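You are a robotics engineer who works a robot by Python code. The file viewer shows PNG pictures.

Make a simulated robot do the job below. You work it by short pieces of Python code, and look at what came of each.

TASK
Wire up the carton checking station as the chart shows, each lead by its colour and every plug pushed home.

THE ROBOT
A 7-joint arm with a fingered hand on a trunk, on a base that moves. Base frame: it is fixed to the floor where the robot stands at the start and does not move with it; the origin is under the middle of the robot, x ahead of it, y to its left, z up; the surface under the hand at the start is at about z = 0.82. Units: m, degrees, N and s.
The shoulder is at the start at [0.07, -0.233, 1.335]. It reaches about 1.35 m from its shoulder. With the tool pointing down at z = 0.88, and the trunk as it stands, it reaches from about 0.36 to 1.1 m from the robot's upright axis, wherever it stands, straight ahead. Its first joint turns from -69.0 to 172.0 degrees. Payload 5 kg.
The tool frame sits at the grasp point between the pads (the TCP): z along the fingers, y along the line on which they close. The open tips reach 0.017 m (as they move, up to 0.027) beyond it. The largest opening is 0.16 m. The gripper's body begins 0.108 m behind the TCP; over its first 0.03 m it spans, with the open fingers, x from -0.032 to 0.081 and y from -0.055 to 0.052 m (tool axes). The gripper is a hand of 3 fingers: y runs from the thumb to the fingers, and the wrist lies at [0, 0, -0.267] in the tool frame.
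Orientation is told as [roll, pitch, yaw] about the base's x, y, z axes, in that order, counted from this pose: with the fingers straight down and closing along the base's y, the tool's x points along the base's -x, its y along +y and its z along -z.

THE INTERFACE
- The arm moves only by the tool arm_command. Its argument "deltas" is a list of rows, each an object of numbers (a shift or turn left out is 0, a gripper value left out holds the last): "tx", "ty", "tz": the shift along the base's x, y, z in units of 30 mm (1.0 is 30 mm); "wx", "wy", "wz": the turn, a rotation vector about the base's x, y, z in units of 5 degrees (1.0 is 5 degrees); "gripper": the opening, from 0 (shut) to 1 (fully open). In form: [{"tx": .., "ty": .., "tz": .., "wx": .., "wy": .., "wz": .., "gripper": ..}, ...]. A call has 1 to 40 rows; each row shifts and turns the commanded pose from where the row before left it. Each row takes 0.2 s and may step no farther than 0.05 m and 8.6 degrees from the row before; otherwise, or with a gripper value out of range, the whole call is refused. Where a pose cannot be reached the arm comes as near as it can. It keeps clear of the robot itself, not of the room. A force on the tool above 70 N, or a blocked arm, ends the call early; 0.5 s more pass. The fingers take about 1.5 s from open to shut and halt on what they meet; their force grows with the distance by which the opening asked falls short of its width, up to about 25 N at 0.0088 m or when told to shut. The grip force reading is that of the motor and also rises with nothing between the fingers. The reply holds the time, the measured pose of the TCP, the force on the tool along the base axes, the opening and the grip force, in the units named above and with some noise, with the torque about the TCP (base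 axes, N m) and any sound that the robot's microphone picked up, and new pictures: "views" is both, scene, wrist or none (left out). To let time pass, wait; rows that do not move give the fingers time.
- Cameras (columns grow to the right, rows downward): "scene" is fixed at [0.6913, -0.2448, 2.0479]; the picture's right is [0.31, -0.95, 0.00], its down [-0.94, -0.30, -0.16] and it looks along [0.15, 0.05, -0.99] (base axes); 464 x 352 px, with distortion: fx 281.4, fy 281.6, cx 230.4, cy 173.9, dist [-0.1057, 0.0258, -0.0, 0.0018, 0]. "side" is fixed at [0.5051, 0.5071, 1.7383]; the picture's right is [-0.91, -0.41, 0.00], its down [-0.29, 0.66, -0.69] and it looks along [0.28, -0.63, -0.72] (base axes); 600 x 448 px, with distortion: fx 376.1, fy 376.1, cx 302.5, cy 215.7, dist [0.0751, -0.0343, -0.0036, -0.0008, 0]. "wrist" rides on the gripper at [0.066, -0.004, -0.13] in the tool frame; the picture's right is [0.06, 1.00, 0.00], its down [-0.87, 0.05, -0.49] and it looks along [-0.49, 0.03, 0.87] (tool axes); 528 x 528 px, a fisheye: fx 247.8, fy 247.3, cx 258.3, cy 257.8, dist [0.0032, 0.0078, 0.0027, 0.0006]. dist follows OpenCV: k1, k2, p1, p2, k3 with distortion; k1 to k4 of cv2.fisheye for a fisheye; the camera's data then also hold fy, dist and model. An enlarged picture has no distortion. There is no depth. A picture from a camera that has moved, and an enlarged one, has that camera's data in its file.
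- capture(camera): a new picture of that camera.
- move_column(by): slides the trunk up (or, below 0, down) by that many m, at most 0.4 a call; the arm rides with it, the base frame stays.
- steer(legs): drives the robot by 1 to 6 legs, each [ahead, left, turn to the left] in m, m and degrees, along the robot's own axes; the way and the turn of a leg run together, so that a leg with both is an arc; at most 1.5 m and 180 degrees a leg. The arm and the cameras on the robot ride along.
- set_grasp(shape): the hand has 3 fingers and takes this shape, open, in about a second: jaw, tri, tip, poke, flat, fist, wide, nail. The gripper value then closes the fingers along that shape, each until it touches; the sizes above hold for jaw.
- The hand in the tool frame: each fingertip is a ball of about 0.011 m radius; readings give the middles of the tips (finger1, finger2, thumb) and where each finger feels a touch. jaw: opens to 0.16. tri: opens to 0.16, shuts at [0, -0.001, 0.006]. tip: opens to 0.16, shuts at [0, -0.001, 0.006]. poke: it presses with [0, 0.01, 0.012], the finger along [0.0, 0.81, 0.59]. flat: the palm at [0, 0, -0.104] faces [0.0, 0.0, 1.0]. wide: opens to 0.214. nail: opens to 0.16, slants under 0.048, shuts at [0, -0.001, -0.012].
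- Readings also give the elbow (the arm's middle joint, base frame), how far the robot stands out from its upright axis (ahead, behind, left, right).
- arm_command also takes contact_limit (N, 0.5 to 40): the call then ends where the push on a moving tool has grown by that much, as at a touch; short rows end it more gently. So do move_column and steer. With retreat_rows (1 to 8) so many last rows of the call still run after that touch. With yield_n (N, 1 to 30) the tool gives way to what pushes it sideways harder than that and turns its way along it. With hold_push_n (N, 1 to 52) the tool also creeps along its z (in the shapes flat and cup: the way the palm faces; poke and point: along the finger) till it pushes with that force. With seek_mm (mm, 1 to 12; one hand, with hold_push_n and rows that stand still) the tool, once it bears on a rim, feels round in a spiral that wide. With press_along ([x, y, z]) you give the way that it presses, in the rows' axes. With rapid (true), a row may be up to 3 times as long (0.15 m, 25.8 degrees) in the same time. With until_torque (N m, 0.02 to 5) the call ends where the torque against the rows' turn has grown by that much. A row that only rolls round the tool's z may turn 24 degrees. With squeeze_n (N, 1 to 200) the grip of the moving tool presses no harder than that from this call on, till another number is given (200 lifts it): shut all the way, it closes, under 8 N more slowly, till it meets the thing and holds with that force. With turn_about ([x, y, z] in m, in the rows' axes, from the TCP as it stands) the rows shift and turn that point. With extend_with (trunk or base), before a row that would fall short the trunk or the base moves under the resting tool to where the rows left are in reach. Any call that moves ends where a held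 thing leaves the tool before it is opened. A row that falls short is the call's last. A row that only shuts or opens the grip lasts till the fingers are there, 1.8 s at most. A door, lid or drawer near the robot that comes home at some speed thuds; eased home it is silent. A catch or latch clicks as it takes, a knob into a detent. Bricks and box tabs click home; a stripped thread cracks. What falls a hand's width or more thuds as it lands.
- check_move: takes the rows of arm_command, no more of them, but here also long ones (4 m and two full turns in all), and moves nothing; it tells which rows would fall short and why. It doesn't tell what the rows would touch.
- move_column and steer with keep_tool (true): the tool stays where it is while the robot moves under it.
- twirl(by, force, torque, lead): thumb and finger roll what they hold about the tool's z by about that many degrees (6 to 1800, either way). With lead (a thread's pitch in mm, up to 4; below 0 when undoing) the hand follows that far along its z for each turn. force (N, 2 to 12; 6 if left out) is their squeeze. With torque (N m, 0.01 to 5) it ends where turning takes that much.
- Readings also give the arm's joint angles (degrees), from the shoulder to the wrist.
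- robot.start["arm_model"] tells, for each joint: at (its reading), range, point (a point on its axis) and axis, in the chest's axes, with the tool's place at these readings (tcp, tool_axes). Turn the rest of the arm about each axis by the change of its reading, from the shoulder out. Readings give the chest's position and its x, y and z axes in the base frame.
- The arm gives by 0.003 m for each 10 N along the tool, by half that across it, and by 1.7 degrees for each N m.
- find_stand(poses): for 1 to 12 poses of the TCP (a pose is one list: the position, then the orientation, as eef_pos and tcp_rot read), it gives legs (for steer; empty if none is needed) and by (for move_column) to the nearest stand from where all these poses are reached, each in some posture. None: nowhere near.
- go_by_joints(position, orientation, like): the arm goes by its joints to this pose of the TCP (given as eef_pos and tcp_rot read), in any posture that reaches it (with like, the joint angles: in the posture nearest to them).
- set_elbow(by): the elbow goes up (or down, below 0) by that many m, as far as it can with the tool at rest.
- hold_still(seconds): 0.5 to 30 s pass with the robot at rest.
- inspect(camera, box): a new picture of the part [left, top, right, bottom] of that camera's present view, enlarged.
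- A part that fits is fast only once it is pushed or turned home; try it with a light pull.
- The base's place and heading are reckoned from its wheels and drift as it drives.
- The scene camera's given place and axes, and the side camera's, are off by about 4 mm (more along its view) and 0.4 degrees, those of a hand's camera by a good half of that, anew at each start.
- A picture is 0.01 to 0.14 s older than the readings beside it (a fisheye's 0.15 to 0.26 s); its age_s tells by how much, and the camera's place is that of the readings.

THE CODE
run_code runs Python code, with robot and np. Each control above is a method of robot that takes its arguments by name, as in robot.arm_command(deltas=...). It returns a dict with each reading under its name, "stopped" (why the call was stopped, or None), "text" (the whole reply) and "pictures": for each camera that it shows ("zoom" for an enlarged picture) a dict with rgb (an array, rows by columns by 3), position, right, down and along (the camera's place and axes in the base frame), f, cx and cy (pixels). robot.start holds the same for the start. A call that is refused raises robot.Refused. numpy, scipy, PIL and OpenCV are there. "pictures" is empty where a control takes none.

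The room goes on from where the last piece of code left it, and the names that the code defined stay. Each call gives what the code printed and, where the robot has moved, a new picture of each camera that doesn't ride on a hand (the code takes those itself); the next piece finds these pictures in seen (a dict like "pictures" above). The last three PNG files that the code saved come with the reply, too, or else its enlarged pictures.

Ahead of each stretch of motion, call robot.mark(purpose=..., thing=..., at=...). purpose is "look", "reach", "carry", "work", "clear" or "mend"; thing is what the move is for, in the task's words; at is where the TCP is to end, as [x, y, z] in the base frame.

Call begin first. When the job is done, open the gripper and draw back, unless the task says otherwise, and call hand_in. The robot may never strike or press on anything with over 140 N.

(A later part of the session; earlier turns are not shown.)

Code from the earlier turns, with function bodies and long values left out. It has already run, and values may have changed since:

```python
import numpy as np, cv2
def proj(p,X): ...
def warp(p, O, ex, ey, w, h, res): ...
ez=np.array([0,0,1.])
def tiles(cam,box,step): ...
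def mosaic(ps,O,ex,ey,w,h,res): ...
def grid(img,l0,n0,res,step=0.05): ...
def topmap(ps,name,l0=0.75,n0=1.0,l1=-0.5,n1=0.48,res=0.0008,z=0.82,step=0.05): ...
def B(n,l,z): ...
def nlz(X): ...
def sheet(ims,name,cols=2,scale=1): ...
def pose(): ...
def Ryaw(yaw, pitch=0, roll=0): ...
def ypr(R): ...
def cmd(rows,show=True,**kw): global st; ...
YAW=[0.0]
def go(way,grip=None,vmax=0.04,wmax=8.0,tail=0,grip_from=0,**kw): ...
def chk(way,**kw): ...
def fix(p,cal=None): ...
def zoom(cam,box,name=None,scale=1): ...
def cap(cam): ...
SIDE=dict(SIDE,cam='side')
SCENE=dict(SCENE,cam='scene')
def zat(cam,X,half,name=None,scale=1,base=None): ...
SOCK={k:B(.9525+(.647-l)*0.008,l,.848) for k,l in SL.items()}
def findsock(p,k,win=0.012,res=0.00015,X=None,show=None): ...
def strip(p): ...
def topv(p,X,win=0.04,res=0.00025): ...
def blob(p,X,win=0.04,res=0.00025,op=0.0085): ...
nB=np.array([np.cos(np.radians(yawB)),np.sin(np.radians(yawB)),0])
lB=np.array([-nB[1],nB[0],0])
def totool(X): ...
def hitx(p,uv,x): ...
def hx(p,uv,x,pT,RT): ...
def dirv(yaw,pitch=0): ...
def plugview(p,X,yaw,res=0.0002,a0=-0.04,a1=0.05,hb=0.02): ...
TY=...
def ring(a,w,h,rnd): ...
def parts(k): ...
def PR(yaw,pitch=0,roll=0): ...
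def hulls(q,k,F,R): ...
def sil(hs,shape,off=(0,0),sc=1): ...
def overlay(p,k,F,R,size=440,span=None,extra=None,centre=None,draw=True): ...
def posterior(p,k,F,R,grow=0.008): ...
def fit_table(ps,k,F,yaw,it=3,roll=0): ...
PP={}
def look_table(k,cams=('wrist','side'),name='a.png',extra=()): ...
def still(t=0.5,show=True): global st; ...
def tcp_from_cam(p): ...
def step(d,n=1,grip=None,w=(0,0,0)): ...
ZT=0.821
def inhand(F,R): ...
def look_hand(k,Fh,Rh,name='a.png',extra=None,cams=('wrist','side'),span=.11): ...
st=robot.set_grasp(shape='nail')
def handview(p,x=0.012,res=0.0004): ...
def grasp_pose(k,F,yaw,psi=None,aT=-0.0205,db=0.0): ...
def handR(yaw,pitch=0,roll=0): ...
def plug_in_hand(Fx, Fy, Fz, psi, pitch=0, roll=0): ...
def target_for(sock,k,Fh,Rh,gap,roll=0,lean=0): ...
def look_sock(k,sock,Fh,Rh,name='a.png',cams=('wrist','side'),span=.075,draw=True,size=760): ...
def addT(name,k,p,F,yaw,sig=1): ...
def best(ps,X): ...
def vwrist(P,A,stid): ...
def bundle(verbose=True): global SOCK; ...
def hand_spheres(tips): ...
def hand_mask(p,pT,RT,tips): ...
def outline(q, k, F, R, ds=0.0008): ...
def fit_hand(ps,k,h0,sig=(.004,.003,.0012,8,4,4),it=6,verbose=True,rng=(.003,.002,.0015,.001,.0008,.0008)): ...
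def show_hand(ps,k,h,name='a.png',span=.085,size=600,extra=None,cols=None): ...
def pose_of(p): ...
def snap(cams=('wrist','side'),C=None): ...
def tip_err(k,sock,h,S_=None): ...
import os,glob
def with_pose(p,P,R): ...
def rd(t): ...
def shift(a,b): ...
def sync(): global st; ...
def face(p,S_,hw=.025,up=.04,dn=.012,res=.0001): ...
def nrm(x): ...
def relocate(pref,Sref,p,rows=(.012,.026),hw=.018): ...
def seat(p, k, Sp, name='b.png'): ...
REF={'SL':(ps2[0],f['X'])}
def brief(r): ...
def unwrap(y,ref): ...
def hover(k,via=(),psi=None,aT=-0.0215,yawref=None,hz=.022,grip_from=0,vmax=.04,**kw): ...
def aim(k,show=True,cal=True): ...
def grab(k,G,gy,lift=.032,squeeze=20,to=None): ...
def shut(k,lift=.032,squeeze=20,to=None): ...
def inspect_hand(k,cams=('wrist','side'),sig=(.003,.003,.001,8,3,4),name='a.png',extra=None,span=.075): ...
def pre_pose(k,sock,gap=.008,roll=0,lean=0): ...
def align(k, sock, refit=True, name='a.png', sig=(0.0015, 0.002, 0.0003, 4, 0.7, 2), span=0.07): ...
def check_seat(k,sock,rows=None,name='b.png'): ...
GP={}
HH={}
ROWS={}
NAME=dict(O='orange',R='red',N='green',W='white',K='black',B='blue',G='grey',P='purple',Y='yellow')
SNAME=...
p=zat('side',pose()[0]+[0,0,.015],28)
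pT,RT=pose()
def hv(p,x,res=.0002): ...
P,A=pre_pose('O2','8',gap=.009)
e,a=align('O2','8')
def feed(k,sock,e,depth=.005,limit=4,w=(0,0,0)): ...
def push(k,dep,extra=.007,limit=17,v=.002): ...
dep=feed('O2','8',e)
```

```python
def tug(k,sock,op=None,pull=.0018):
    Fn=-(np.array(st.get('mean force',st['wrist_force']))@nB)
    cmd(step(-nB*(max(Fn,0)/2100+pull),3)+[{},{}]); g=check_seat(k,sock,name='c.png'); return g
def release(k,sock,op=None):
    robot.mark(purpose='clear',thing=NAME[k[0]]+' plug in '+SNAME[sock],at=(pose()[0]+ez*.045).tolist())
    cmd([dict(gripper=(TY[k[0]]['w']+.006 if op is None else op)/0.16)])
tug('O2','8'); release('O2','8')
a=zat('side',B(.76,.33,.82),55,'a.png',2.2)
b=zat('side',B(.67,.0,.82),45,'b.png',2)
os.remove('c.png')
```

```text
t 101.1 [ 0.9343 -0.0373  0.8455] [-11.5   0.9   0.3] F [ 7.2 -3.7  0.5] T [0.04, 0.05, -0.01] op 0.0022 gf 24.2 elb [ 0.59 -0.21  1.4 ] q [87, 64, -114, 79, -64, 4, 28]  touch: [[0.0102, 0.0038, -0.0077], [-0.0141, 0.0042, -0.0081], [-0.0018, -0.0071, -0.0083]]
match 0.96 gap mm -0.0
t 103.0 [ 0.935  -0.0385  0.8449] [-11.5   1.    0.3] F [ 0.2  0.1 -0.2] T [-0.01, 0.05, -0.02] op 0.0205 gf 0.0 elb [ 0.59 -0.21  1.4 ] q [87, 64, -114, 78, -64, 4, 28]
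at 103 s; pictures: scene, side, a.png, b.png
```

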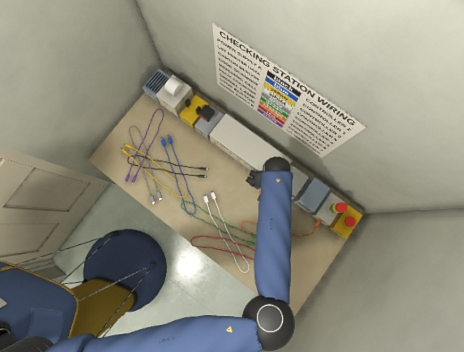

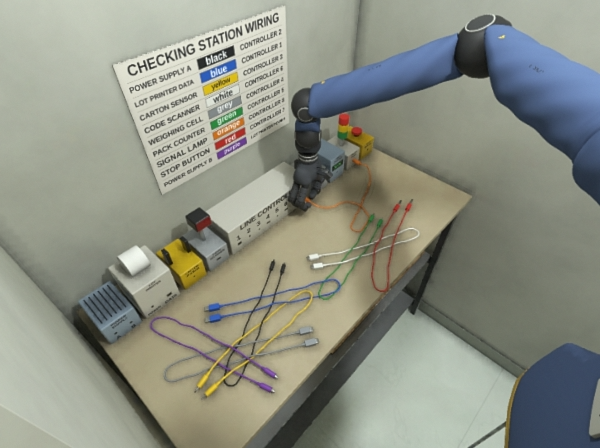

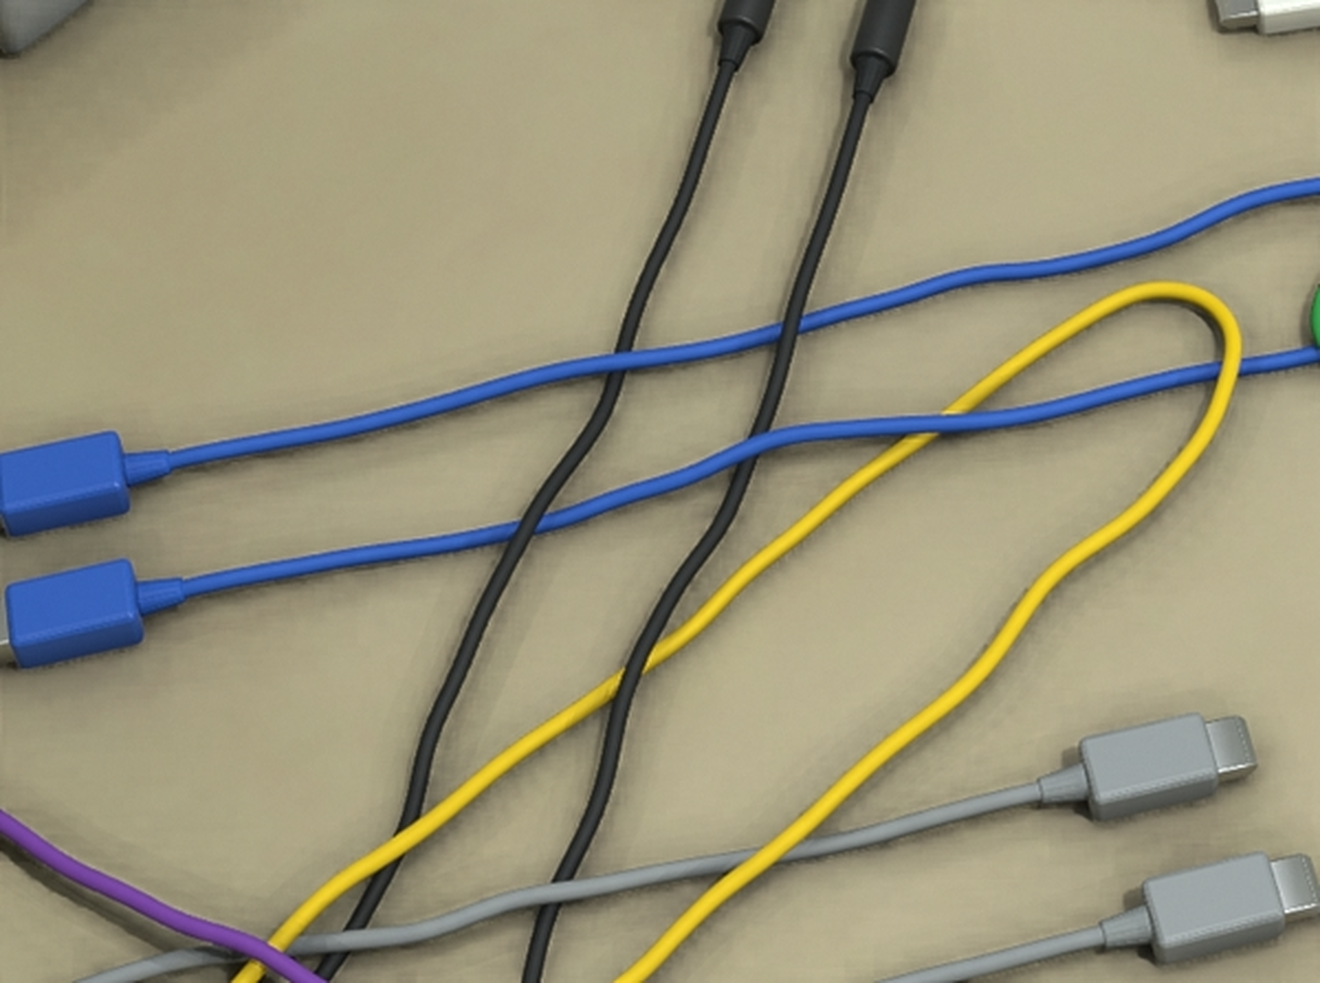

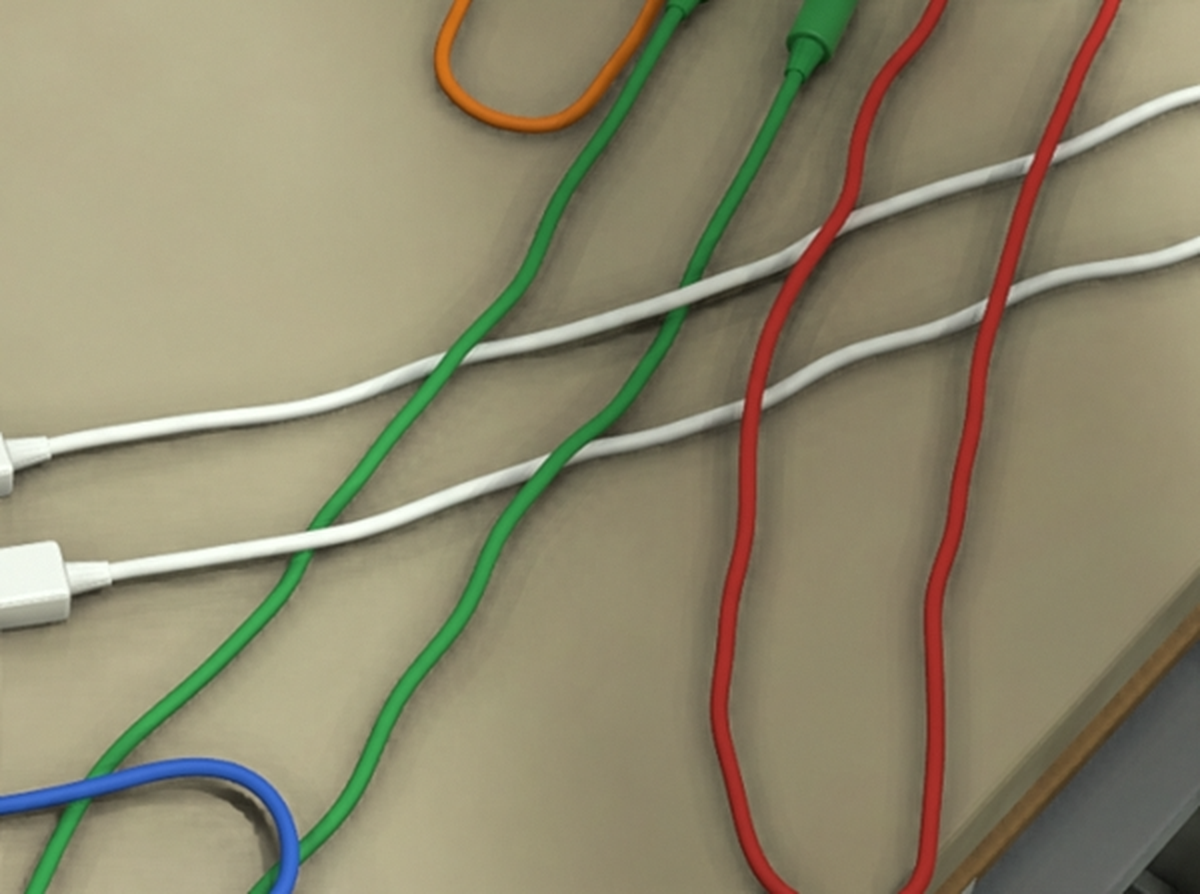

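```python
def tug(k,sock,pull=.0014):
    Fn=-(np.array(st.get('mean force',st['wrist_force']))@nB)
    cmd(step(-nB*(max(Fn,0)/3000+pull),3)+[{},{}]); return check_seat(k,sock,name='c.png')
def refit(k,cams=('scene','side'),F=None,yaw=None,half=None):
    F0,y0=PP[k]; F0=F0 if F is None else B(F[0],F[1],ZT+TY[k[0]]['h']/2); y0=y0 if yaw is None else yaw; sh=[]; res=[]
    for cam in cams:
        p=zat(cam,F0,half or {'scene':24,'side':30,'wrist':60}[cam]); f,y=fit_table([p],k,F0,y0,it=4); res.append((f,y)); sh.append(overlay(p,k,f,PR(y),size=400,span=.12)); print(k,cam,nlz(f),round(y,1))
    PP[k]=(np.mean([r[0] for r in res],0),float(np.mean([r[1] for r in res]))); return sh
def nudge_poses(k,twin,psi=None,yawref=None,roll=10,to=.060,aN=-.015):
    F,y=PP[k]; Rp=PR(y); t=TY[k[0]]; F2,y2=PP[twin]; rel=(F2-dirv(y2)*.015-F)@Rp; s=np.sign(rel[1])
    G,gy=grasp_pose(k,F,y,psi); gy=unwrap(gy,YAW[0] if yawref is None else yawref)
    tip=np.array([0,-.0415,-.0035]) if s<0 else np.array([-.015,.0405,-.003]); A=(gy,0,-s*roll); R=Ryaw(*A)
    aT=(rel[0]+aN)/2
    T1=F+Rp@np.array([aT,rel[1]/2+s*.0005,0]); T2=F+Rp@np.array([aT,s*(to-.011-t['w']/2),0]); T1[2]=T2[2]=ZT+.0138
    print('twin at',(rel*1000).round(1)); return T1-R@tip,T2-R@tip,A,G
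def nudge_hover(k,twin,via=(),vmax=.04,grip_from=0,**kw):
    P1,P2,A,G=nudge_poses(k,twin,**kw); NU[k]=(twin,kw)
    robot.mark(purpose='reach',thing=NAME[k[0]]+' lead plug',at=G.tolist())
    way=[(v[0],v[1]) if isinstance(v,tuple) else (v,(YAW[0],0,0)) for v in via]+[(P1+ez*.055,A),(P1+ez*.02,A)]
    go(way,grip=.06,tail=1,vmax=vmax,grip_from=grip_from)
    sync(); sh=[]
    for j in (k,twin):
        F,y=PP[j]; p=zat('wrist',F-dirv(y)*.01,70); q=with_pose(p,pose()[0],pose_of(p)[1]); f,yy=fit_table([q],j,F,y); print(j,'moved',(((f-F)@PR(y))[:2]*1000).round(1),round(yy-y,1)); sh.append(overlay(q,j,f,PR(yy),size=480,span=.11))
        NEW[j]=(f,yy)
    sheet(sh,'a.png')
def nudge(k,use=(1,1)):
    twin,kw=NU[k]; 
    for j,u in zip((k,twin),use):
        if u: PP[j]=NEW[j]
    P1,P2,A,G=nudge_poses(k,twin,**kw)
    go([(P1+ez*.012,A),(P1,A)],vmax=.006,contact_limit=5)
    if st['stopped']: return False
    go([(P2,A)],vmax=.006,contact_limit=5)
    if st['stopped']: return False
    F,y=PP[k]; GP[k]=(kw.get('psi'),-.0215); G,gy=grasp_pose(k,F,y,*GP[k]); gy=unwrap(gy,YAW[0])
    go([(G+ez*.022,(gy,0,0))],grip=TY[k[0]]['w']+.008,vmax=.005,wmax=3,tail=2); return True
NU={};NEW={}
sheet(refit('B1')+refit('B2'),'b.png',cols=4)
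P,R=pose()
nudge_hover('B2','B1',via=[P+ez*.05-nB*.015,(B(.85,.2,.94),(20,0,0))])
```

```text
B1 scene [0.864  0.4337 0.8272] 38.7
B1 side [0.8636 0.4344 0.8272] 38.1
B2 scene [0.8362 0.452  0.8272] 39.3
B2 side [0.8356 0.4528 0.8272] 38.7
twin at [-15.8 -33.2   0. ]
t 107.3 [0.8003 0.4481 0.8595] [49.8 -0.3  9.9] F [ 0.4 -0.1 -0.3] T [0.01, 0.02, 0.02] op 0.0606 gf 0.1 elb [0.72 0.05 1.39] q [87, 33, -111, 91, -66, 7, 7] 
B2 moved [ 1.1 -0.8] -1.5
B1 moved [ 1.5 -1.6] -3.6
at 107 s; pictures: scene, side, b.png, a.png
```

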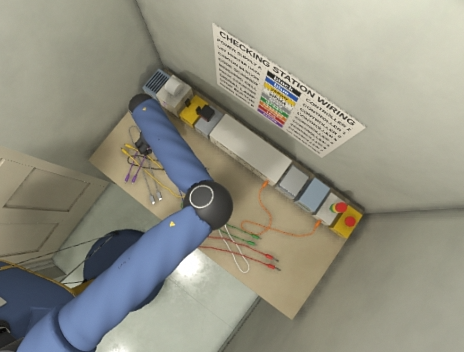

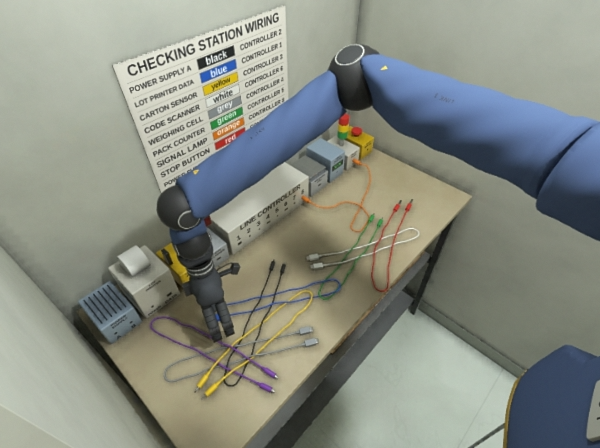

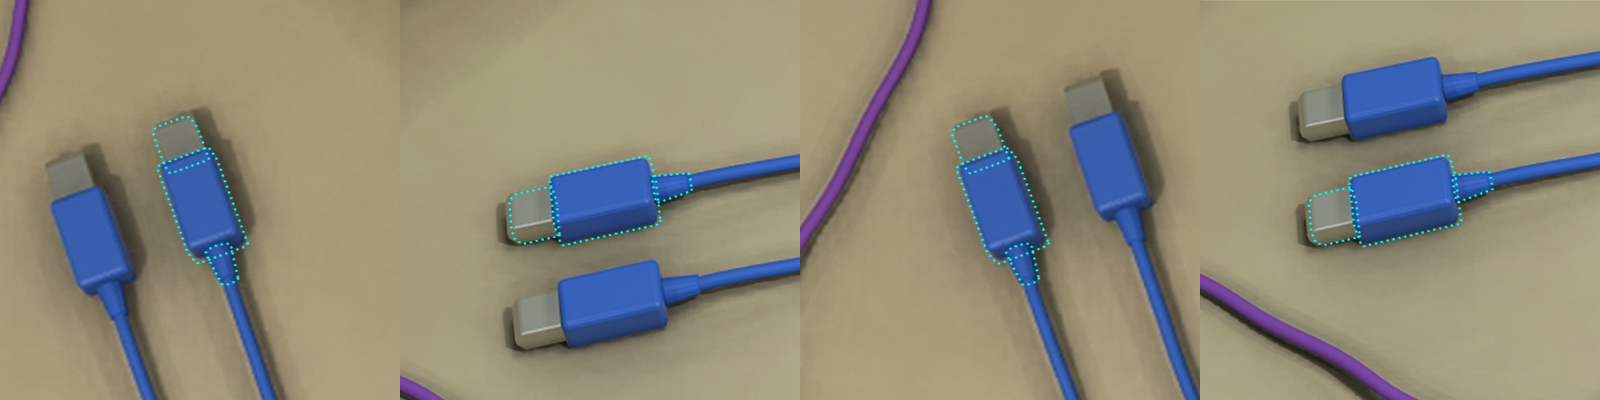

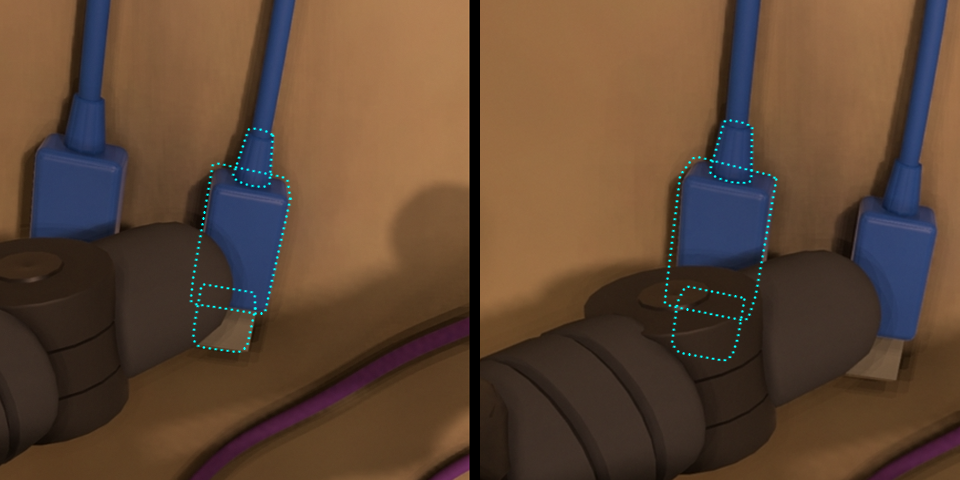

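```python
ok=nudge('B2',use=(0,0))
if ok: G,gy=aim('B2')
```

```text
twin at [-15.8 -33.2   0. ]
t 108.9 [0.8041 0.4439 0.8375] [50.3 -0.1 10. ] F [ 0.7 -0.6  0.2] T [-0.04, 0.0, -0.02] op 0.0606 gf 0.1 elb [0.72 0.06 1.38] q [86, 33, -112, 89, -65, 6, 5] 
t 110.5 [0.8246 0.4317 0.8386] [49.9  0.  10. ] F [-0.4 -0.4  0.6] T [0.01, 0.01, 0.0] op 0.0606 gf 0.1 elb [0.72 0.05 1.38] q [86, 33, -112, 87, -65, 7, 4] 
t 112.3 [0.8229 0.4306 0.8431] [49.9  0.1  0.3] F [-0.4 -0.2  0. ] T [0.01, 0.03, 0.0] op 0.0237 gf 0.0 elb [0.72 0.06 1.39] q [87, 33, -113, 93, -65, -4, 9] 
plug [0.835  0.4535 0.8272] 39.8 moved [0.5 1.3] hand err a,b,z [-1.5  0.3 21.5] yaw err -0.9
at 112 s; pictures: scene, side, a.png
```

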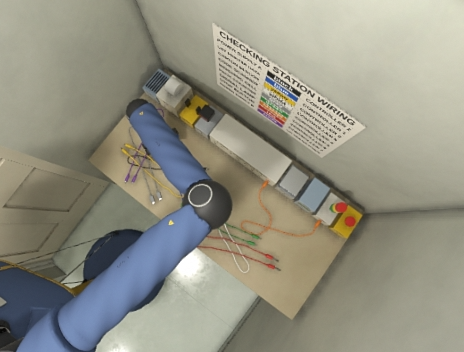

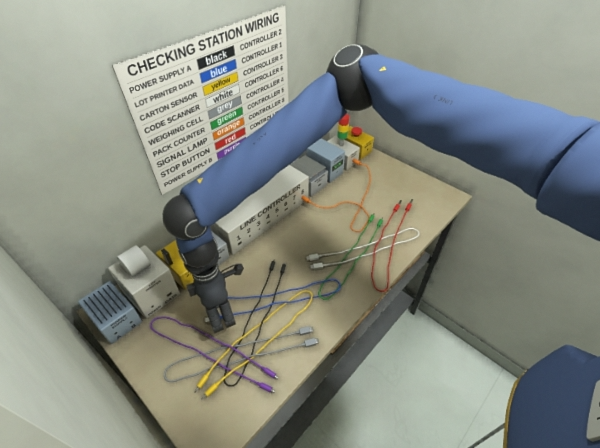

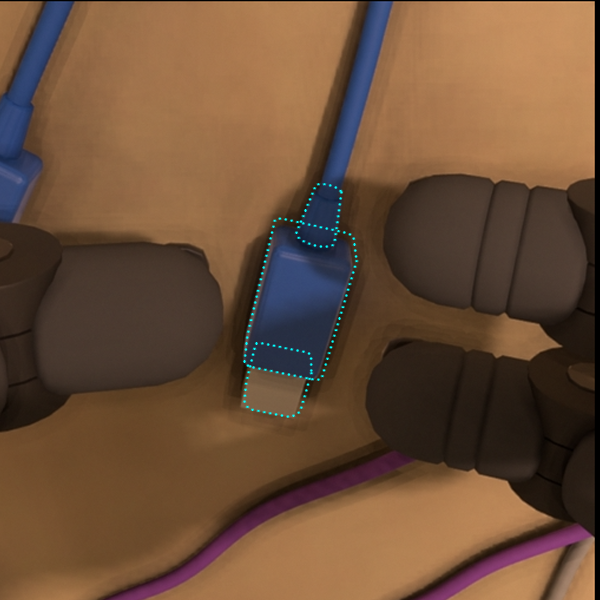

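```python
def ring(a,w,h,rnd):
    if rnd:
        t=np.linspace(0,2*np.pi,24,endpoint=False); return np.c_[np.full(24,a),w/2*np.cos(t),h/2*np.sin(t)]
    c=min(.0013,h/8)
    return np.array([[a,sx*(w/2-u),sy*(h/2-v)] for sx in(-1,1) for sy in(-1,1) for u,v in((0,c),(c*.3,c*.3),(c,0))])
def parts(k):
    t=TY[k[0]]; w,h,r=t['w'],t['h'],t['rnd']; c=.0006 if r else .001
    body=np.vstack([ring(0,w-2*c,h-2*c,r),ring(-c,w,h,r),ring(-.028+c,w,h,r),ring(-.028,w-2*c,h-2*c,r)])
    boot=np.vstack([ring(-.028,.0076,.0076,1),ring(-.038,.0055,.0055,1)])
    e=min(.002,t['ph']*.45)
    pin=np.vstack([ring(0,t['pw'],t['ph'],r),ring(t['pl']-.002,t['pw'],t['ph'],r),ring(t['pl'],t['pw']-e,t['ph']-e,r)])
    return [body,boot,pin]
def grab_high(k,G,gy,dz=.0013,lift=.032,squeeze=20,to=None):
    go([(G+ez*.013,(gy,0,0)),(G+ez*dz,(gy,0,0))],vmax=.006,contact_limit=5); sync(); print('z',pose()[0][2])
    if st['stopped']: print('touched early'); return
    cmd([dict(gripper=0.0),{}],squeeze_n=5)
    F,y=PP[k]; P,R=pose(); Fh=(F-P)@R
    HH[k]=np.array([Fh[0]-.001,Fh[1],-.003,(ypr(R)[0]-y+180)%360-180-2,1.5,0])
    if to: robot.mark(purpose='carry',thing=NAME[k[0]]+' plug to '+SNAME[to],at=(SOCK[to]-nB*.04).tolist())
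    cmd(step(ez*lift*.5,2))
    if st['stopped']: return
    cmd(step(ez*lift*.5,2)+[{}],squeeze_n=squeeze); print(st['fingertips'])
grab_high('B2',G,gy,to='PD')
ps=inspect_hand('B2',cams=('wrist','side','scene'),sig=(.003,.003,.002,8,4,5))
```

```text
t 113.7 [0.8238 0.4306 0.8233] [51.   0.  -0.2] F [-0.7  0.2 -0.3] T [-0.05, -0.02, 0.0] op 0.0235 gf 0.1 elb [0.72 0.07 1.38] q [86, 32, -115, 92, -64, -4, 8]  touch: [-, -, [0.0042, -0.0544, -0.0101]]
z 0.8233821664553489
t 115.5 [0.8241 0.4305 0.8234] [51.   0.  -0.2] F [-0.1  0.1  0.4] T [0.02, 0.0, -0.02] op 0.0067 gf 4.9 elb [0.72 0.06 1.38] q [86, 32, -114, 92, -64, -4, 8]  touch: [[0.0104, 0.0016, -0.0032], [-0.0151, 0.0068, -0.0105], [-0.0004, -0.0081, -0.0104]]
t 116.5 [0.8245 0.4304 0.8376] [51.   0.  -0.2] F [ 0.6  0.7 -0.7] T [-0.01, 0.0, -0.01] op 0.0066 gf 5.4 elb [0.72 0.06 1.39] q [87, 33, -114, 92, -65, -4, 8]  touch: [[0.0095, 0.0022, -0.0017], [-0.0155, 0.0067, -0.0093], [-0.001, -0.0077, -0.0096]]
t 117.4 [0.8227 0.4304 0.8548] [51.   0.  -0.2] F [ 0.6  0.2 -0.7] T [0.0, 0.04, -0.01] op 0.0046 gf 20.0 elb [0.72 0.06 1.4 ] q [88, 33, -113, 94, -66, -4, 9]  touch: [[0.0096, 0.0014, -0.0021], [-0.0151, 0.0069, -0.0082], [-0.0037, -0.0079, -0.0053]]
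[[0.0147, 0.0091, -0.0107], [-0.0153, 0.0145, -0.0121], [0.0001, -0.0163, -0.0128]]
hand fit F [-27.4  -2.1  -3.4] psi,pitch,roll [ 3.   0.6 -0.1] tip [-39.4  -2.8  -3.5] +- [0.3 0.1 0.4] [0.3 1.5 1.9]
at 117 s; pictures: scene, side, a.png
```

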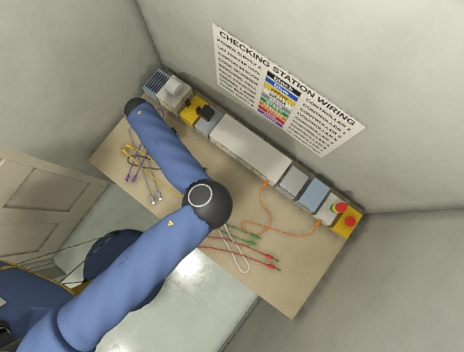

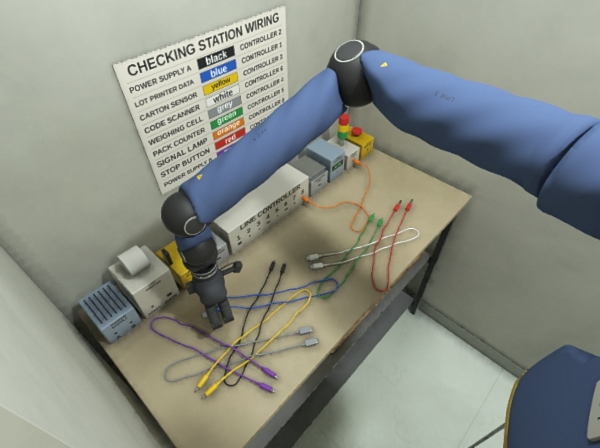

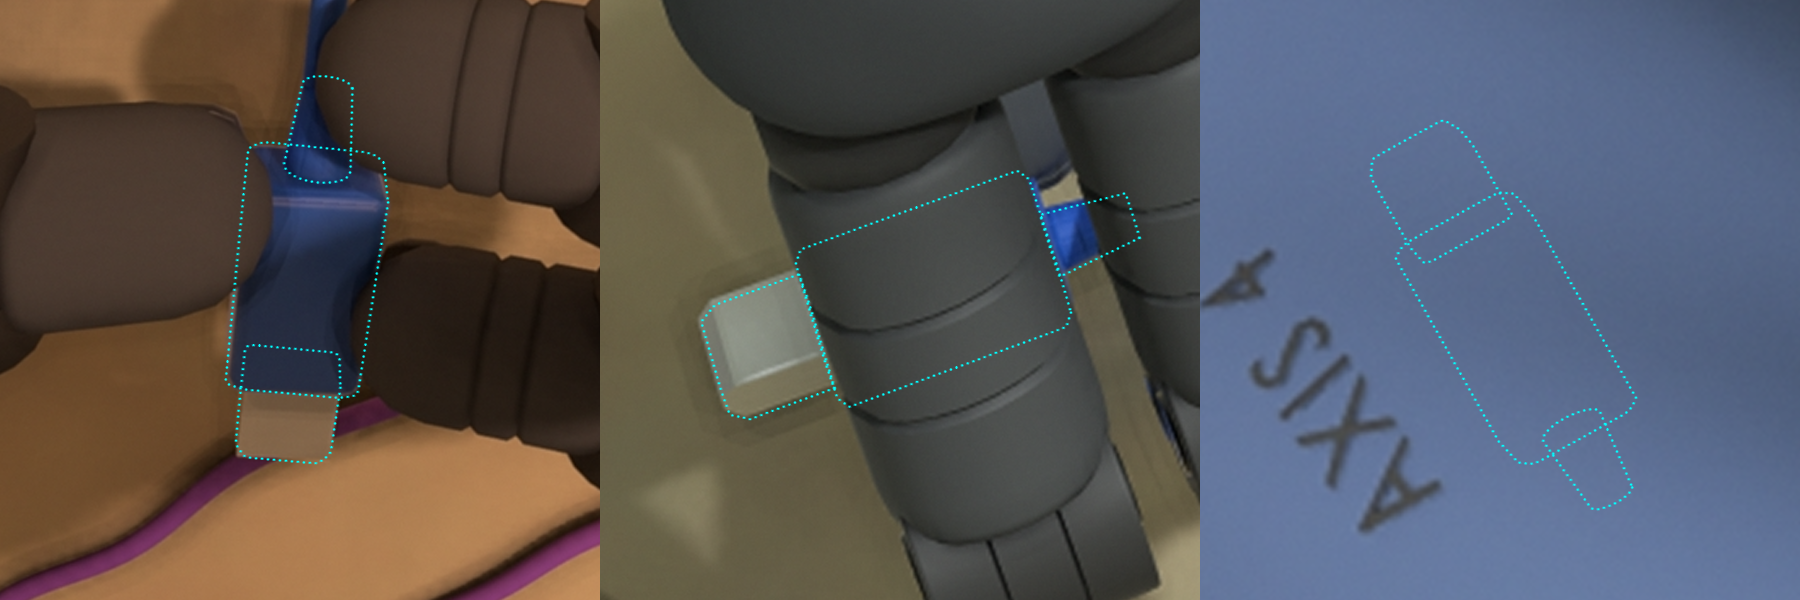

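```python
HH['B2']=fit_hand(ps[:2],'B2',HH['B2'],sig=(.002,.002,.0015,4,3,3))
def carry(k,sock,via=(),gap=.008,roll=0,lean=0,vmax=.03,wmax=7,**kw):
    P,A=pre_pose(k,sock,gap,roll,lean); print('to',nlz(P),A.round(1))
    go(list(via)+[(P-nB*.018+ez*.004,A),(P,A)],vmax=vmax,wmax=wmax,tail=2,**kw)
    if st['stopped']: return None,None
    return align(k,sock)
e,a=carry('B2','PD',via=[(B(.86,.465,.862),(10,0,0))],vmax=.02)
```

```text
hand fit F [-27.5  -2.4  -3.2] psi,pitch,roll [ 3.2  0.8 -5.3] tip [-39.5  -3.   -3.4] +- [0.2 0.1 0.3] [0.3 1.3 1.8]
to [0.9137 0.4869 0.8498] [-15.9   0.5   5.3]
t 120.3 [0.915  0.4878 0.8527] [-15.8   0.6   5.2] F [-0.2  0.1  0.1] T [0.01, -0.01, 0.02] op 0.0042 gf 20.0 elb [0.72 0.1  1.35] q [82, 29, -102, 76, -68, -1, 62]  touch: [[0.0089, 0.0019, -0.0026], [-0.0146, 0.0065, -0.0086], [-0.0034, -0.0083, -0.0058]]
hand fit F [-28.8  -1.8  -1.1] psi,pitch,roll [ 2.4  0.7 -1.6] tip [-40.8  -2.3  -1.3] +- [0.8 0.1 1. ] [0.3 0.6 1.7]
socket seen off by [-0.   1.7  1. ] size [12.9  8.5]
tip-socket n,l,z [-6.1  0.5  0.4] yaw,pitch,roll 0.8 -0.0 3.7
at 120 s; pictures: scene, side, a.png
```

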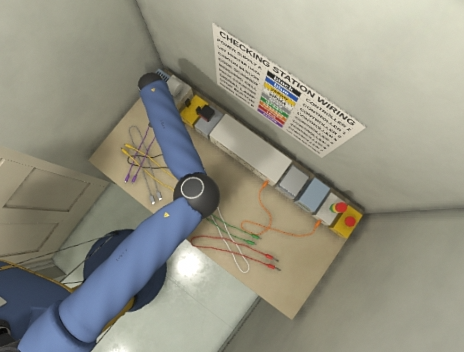

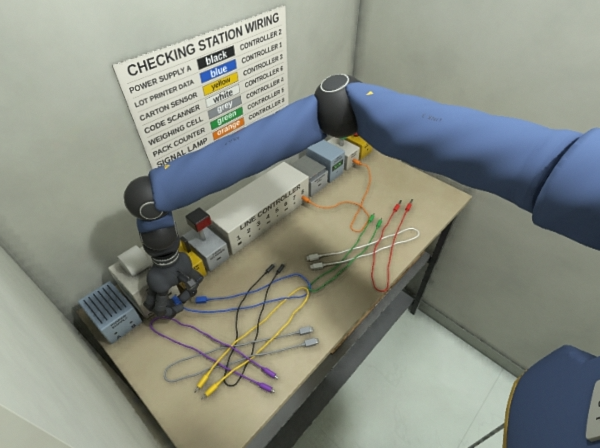

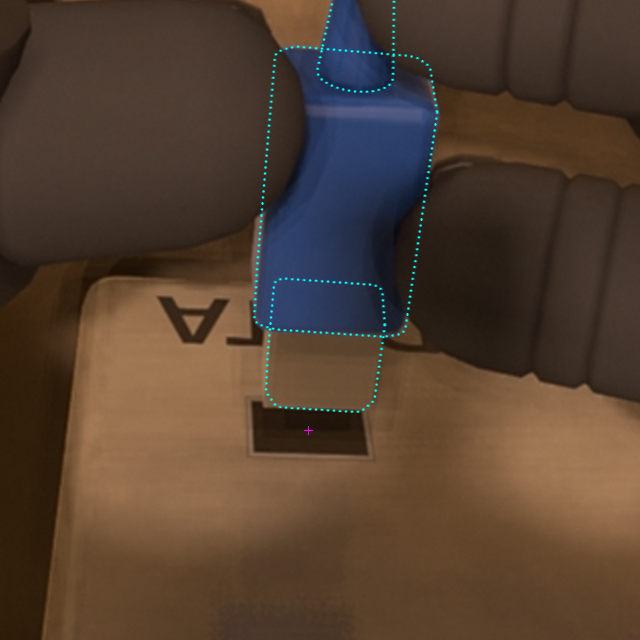

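```python
src=open('lib4.py').read()
src=src.replace("if len(X): out.append(((proj(q,F+X@R.T)-T)*N).sum(1)*w)","if len(X):\n                    r_=((proj(q,F+X@R.T)-T)*N).sum(1)*w; c_=.7 if n>1 else 1.5; out.append(np.sign(r_)*c_*np.sqrt(np.log1p((r_/c_)**2)))")
src=src.replace("s=least_squares(res,(h-h0)/sig,loss='cauchy',f_scale=.7 if n>1 else 1.5)","s=least_squares(res,(h-h0)/sig,diff_step=None)")
i0=src.index('def fit_hand'); i1=src.index('def show_hand'); exec(src[i0:i1]); open('lib4.py','w').write(src)
HH['B2']=np.array([-.0275,-.0024,-.0032,3.2,.8,-3.5])
ps=inspect_hand('B2',sig=(.001,.002,.0004,4,1,2),extra=[SOCK['PD']])
```

```text
hand fit F [-27.1  -2.1  -3.2] psi,pitch,roll [ 2.8  0.2 -3.1] tip [-39.1  -2.7  -3.2] +- [0.3 0.1 0.3] [0.3 0.7 1.2]
at 120 s; pictures: a.png
```

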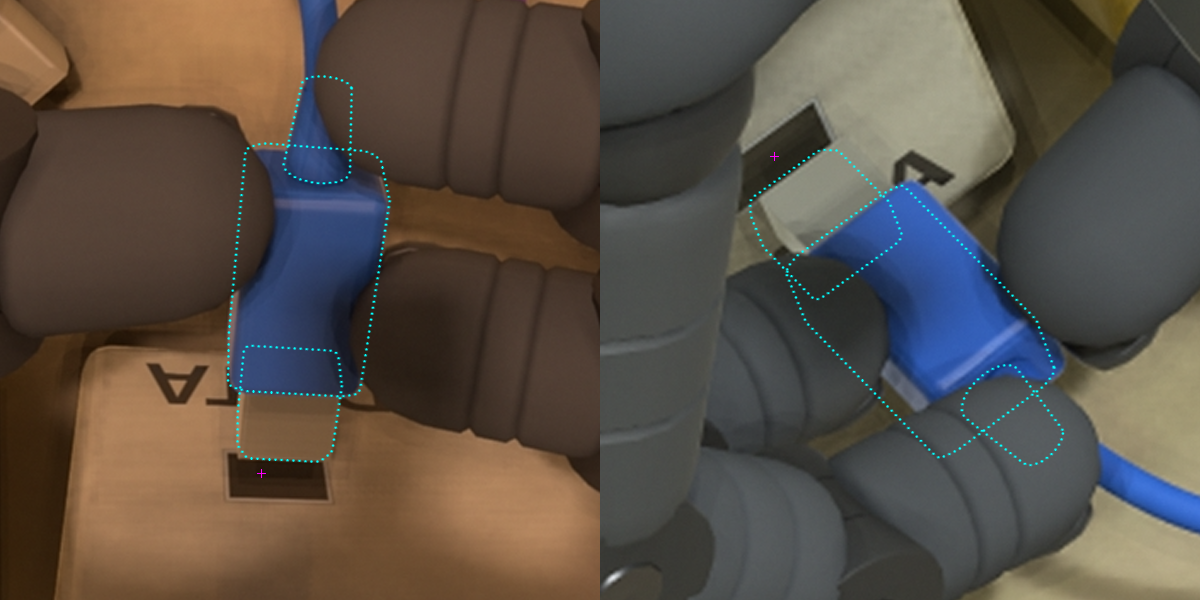

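```python
ROWS['PD']=ROWS['PP']=ROWS['A']=ROWS['B']=None
e,a=align('B2','PD',refit=False)
def turn_about_tip(k,a,use=(1,1,1)):
    # rotation vector (deg) that removes the plug's yaw, pitch and roll error, and the shift of the tip that it causes
    w=-a[0]*use[0]*ez+a[1]*use[1]*lB-a[2]*use[2]*nB
    Fh,Rh=plug_in_hand(*HH[k]); r=pose()[1]@(Fh+Rh[:,0]*TY[k[0]]['pl'])
    return w,nlz(np.cross(np.radians(w),r))
w,de=turn_about_tip('B2',a); print(w,de*1000)
dep=feed('B2','PD',e+de,depth=.004,w=w)
p=zat('wrist',SOCK['PD']-nB*.008,80,'b.png',1.2)
```

```text
socket seen off by [-0.   1.7  0.9] size [12.9  8.5]
tip-socket n,l,z [-7.7 -0.1  2.3] yaw,pitch,roll 0.5 -0.6 2.1
[-2.1968  0.1722 -0.4735] [-0.031  -0.2269  0.408 ]
t 122.6 [0.9247 0.4888 0.8485] [-16.1   0.1   3.2] F [0.5 0.8 0.9] T [-0.04, -0.05, 0.02] op 0.0038 gf 19.8 elb [0.72 0.11 1.35] q [82, 27, -103, 73, -69, -1, 62] stopped in row 7: the force on the tool changed by as much a touch: [[0.009, 0.0017, -0.0013], [-0.0147, 0.0068, -0.0088], [-0.0024, -0.0075, -0.0074]]
depth mm 2.2
at 123 s; pictures: scene, side, a.png, b.png
```

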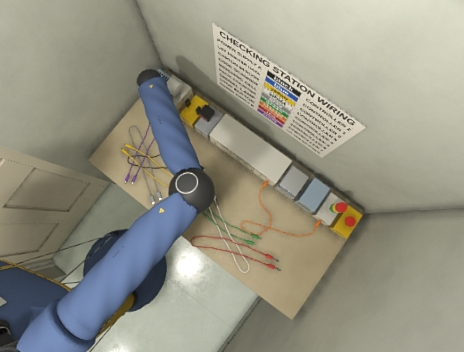

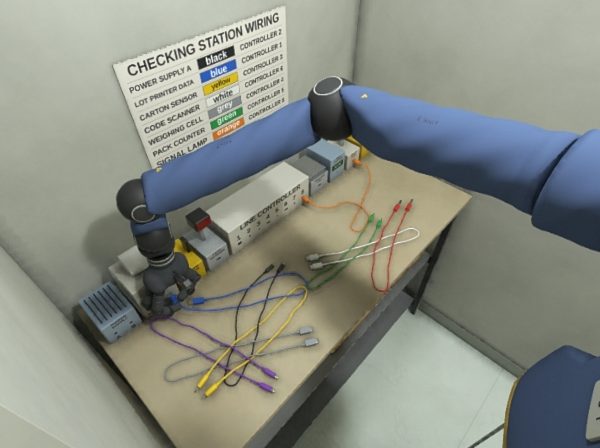

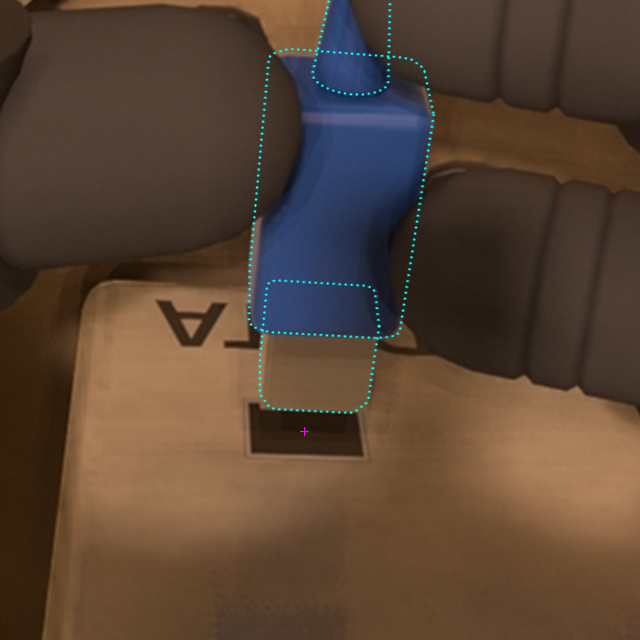

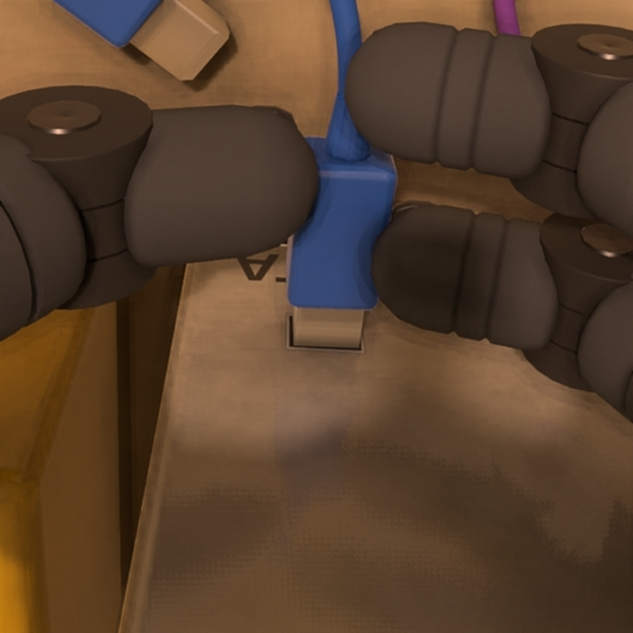

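```python
_check=check_seat
def check_seat(k,sock,rows=None,name='b.png'):
    if ROWS.get(sock,0) is not None: return _check(k,sock,rows,name)
    sync(); p=zat('wrist',SOCK[sock]+ez*.008-nB*.008,85); q=with_pose(p,pose()[0],pose_of(p)[1]); print('(by pose)',end=' ')
    return seat(q,k,SOCK[sock]+lB*((REF[sock][1]-SOCK[sock])@lB),name)
cmd([dict(gripper=0.0)],squeeze_n=25,show=False); push('B2',dep,extra=.006,v=.0015); check_seat('B2','PD')
```

```text
t 126.6 [0.9347 0.4879 0.8475] [-16.6   0.2   3.2] F [-6.   0.1  2.5] T [-0.01, -0.07, -0.01] op 0.0035 gf 24.7 elb [0.72 0.12 1.35] q [82, 27, -102, 71, -69, -1, 61] stopped in row 12: the force on the tool changed by as much  touch: [[0.0095, 0.0026, -0.0022], [-0.0152, 0.007, -0.0104], [-0.003, -0.0079, -0.0073]] heard: snap
hand depth mm 12.7
(by pose) gap mm 0.5
at 127 s; pictures: scene, side, b.png
```

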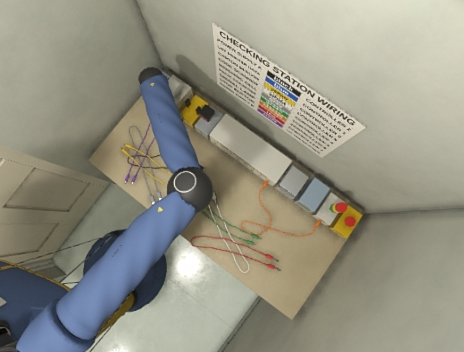

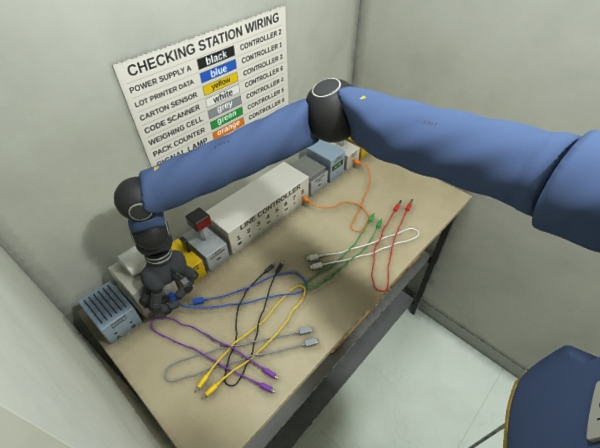

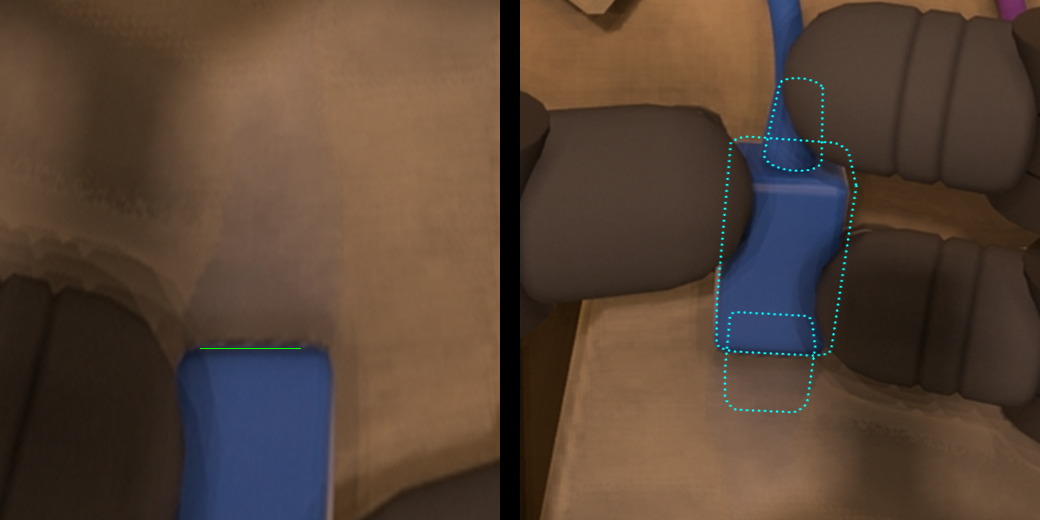

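```python
tug('B2','PD'); release('B2','PD'); os.remove('c.png')
def bench(name='a.png',l0=.72,l1=-.48,cams=('side','scene'),res=.0009,n1=.52):
    ims=[]
    for cam in cams:
        base={'side':SIDE,'scene':SCENE}[cam]; uv=proj(fix(base),np.array([B(n,l,.826) for n in (n1,.98) for l in (l0,l1)]))
        H,W=base['rgb'].shape[:2]; box=[max(0,uv[:,0].min()),max(0,uv[:,1].min()),min(W,uv[:,0].max()),min(H,uv[:,1].max())]
        ps_=tiles(cam,box,{'side':150,'scene':100}[cam])
        img=mosaic([fix(p) for p in ps_],l0*lB+.99*nB+.826*ez,-lB,-nB,int((l0-l1)/res),int((.99-n1)/res),res); ims.append(grid(img,l0,.99,res))
    sheet(ims,name,cols=1)
bench(l0=.72,l1=-.1,cams=('side',),res=.0006)
```

```text
t 128.2 [0.9328 0.4884 0.8482] [-16.7   0.2   3.2] F [ 8.7 -0.3  1.6] T [0.03, 0.0, 0.04] op 0.0035 gf 24.6 elb [0.72 0.12 1.35] q [82, 27, -102, 72, -70, -1, 62]  touch: [[0.009, 0.0023, -0.0021], [-0.0154, 0.0069, -0.0089], [-0.0023, -0.0079, -0.0072]]
(by pose) gap mm 0.7
t 130.2 [0.9325 0.4882 0.8486] [-16.6   0.3   3.2] F [ 0.8 -0.1  0.2] T [0.0, -0.01, 0.01] op 0.0229 gf 0.0 elb [0.72 0.12 1.34] q [82, 27, -102, 71, -70, -1, 61]
at 130 s; pictures: scene, side, a.png
```

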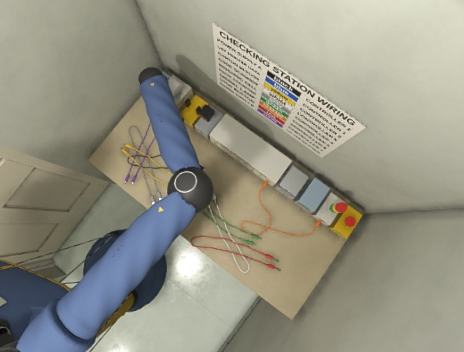

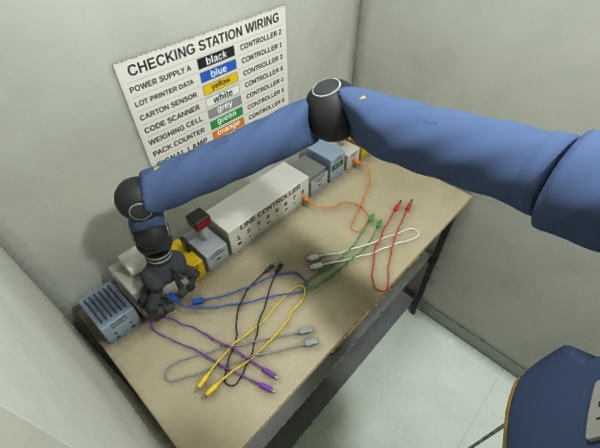

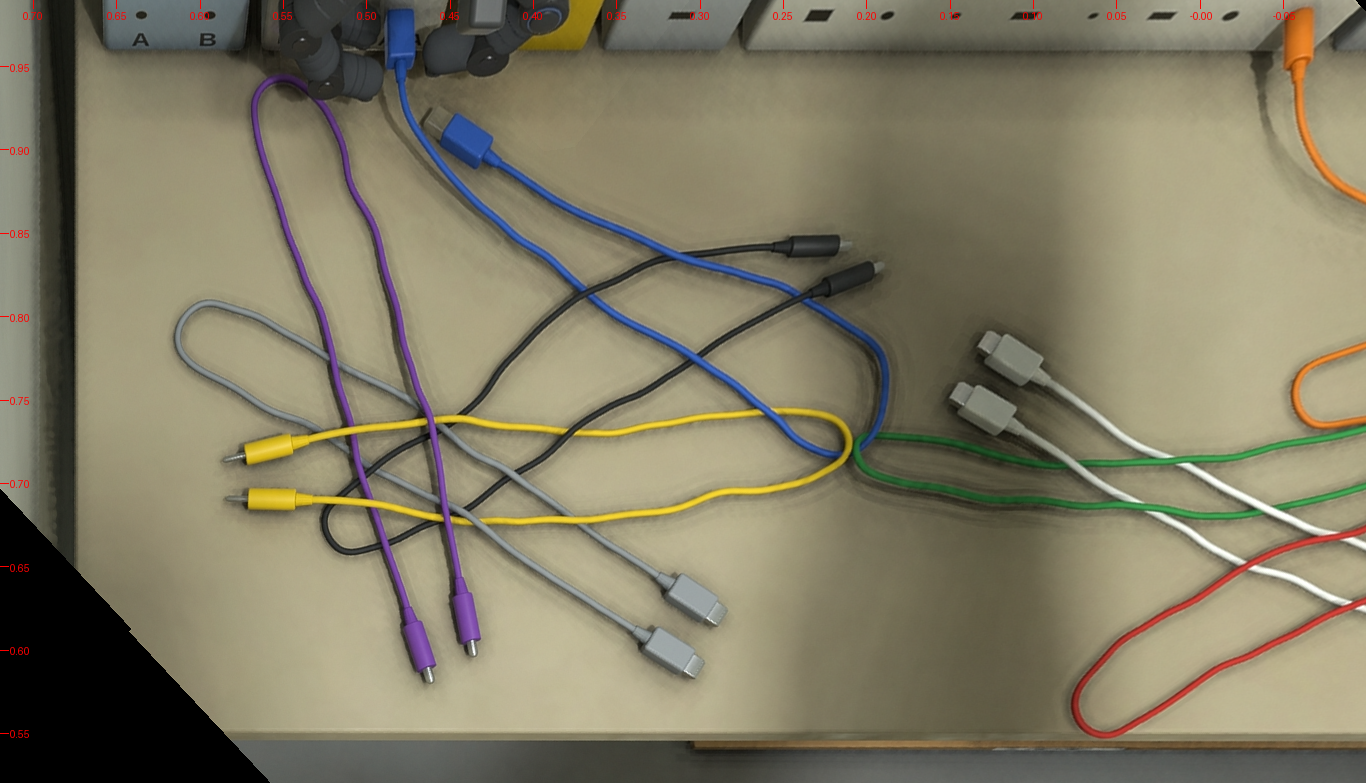

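```python
def tug(k,sock,pull=3.5):
    Fn=max(0,-(np.array(st.get('mean force',st['wrist_force']))@nB))
    cmd(step(-nB*(Fn/4200+.0005),2)+[{},{}]); F=np.array(st.get('mean force',st['wrist_force']))@nB
    if F<1.5: cmd(step(-nB*min(.003,(pull-F)/3000),2)+[{},{}])
    return check_seat(k,sock,name='c.png')
sh=refit('K1',('side',),(.843,.217),-109)+refit('K2',('side',),(.829,.197),-83)+refit('B1',('side',),(.915,.449),36)
sheet(sh,'a.png',cols=3)
topmap([fix(zat('side',B(.83,.24,.82),35))],'b.png',l0=.33,n0=.9,l1=.15,n1=.76,res=.0002,z=.826,step=.01)
```

```text
K1 side [0.842  0.2187 0.8265] -108.3
K2 side [0.8268 0.1988 0.8265] -89.2
B1 side [0.9121 0.4518 0.8272] 36.6
at 130 s; pictures: a.png, b.png
```

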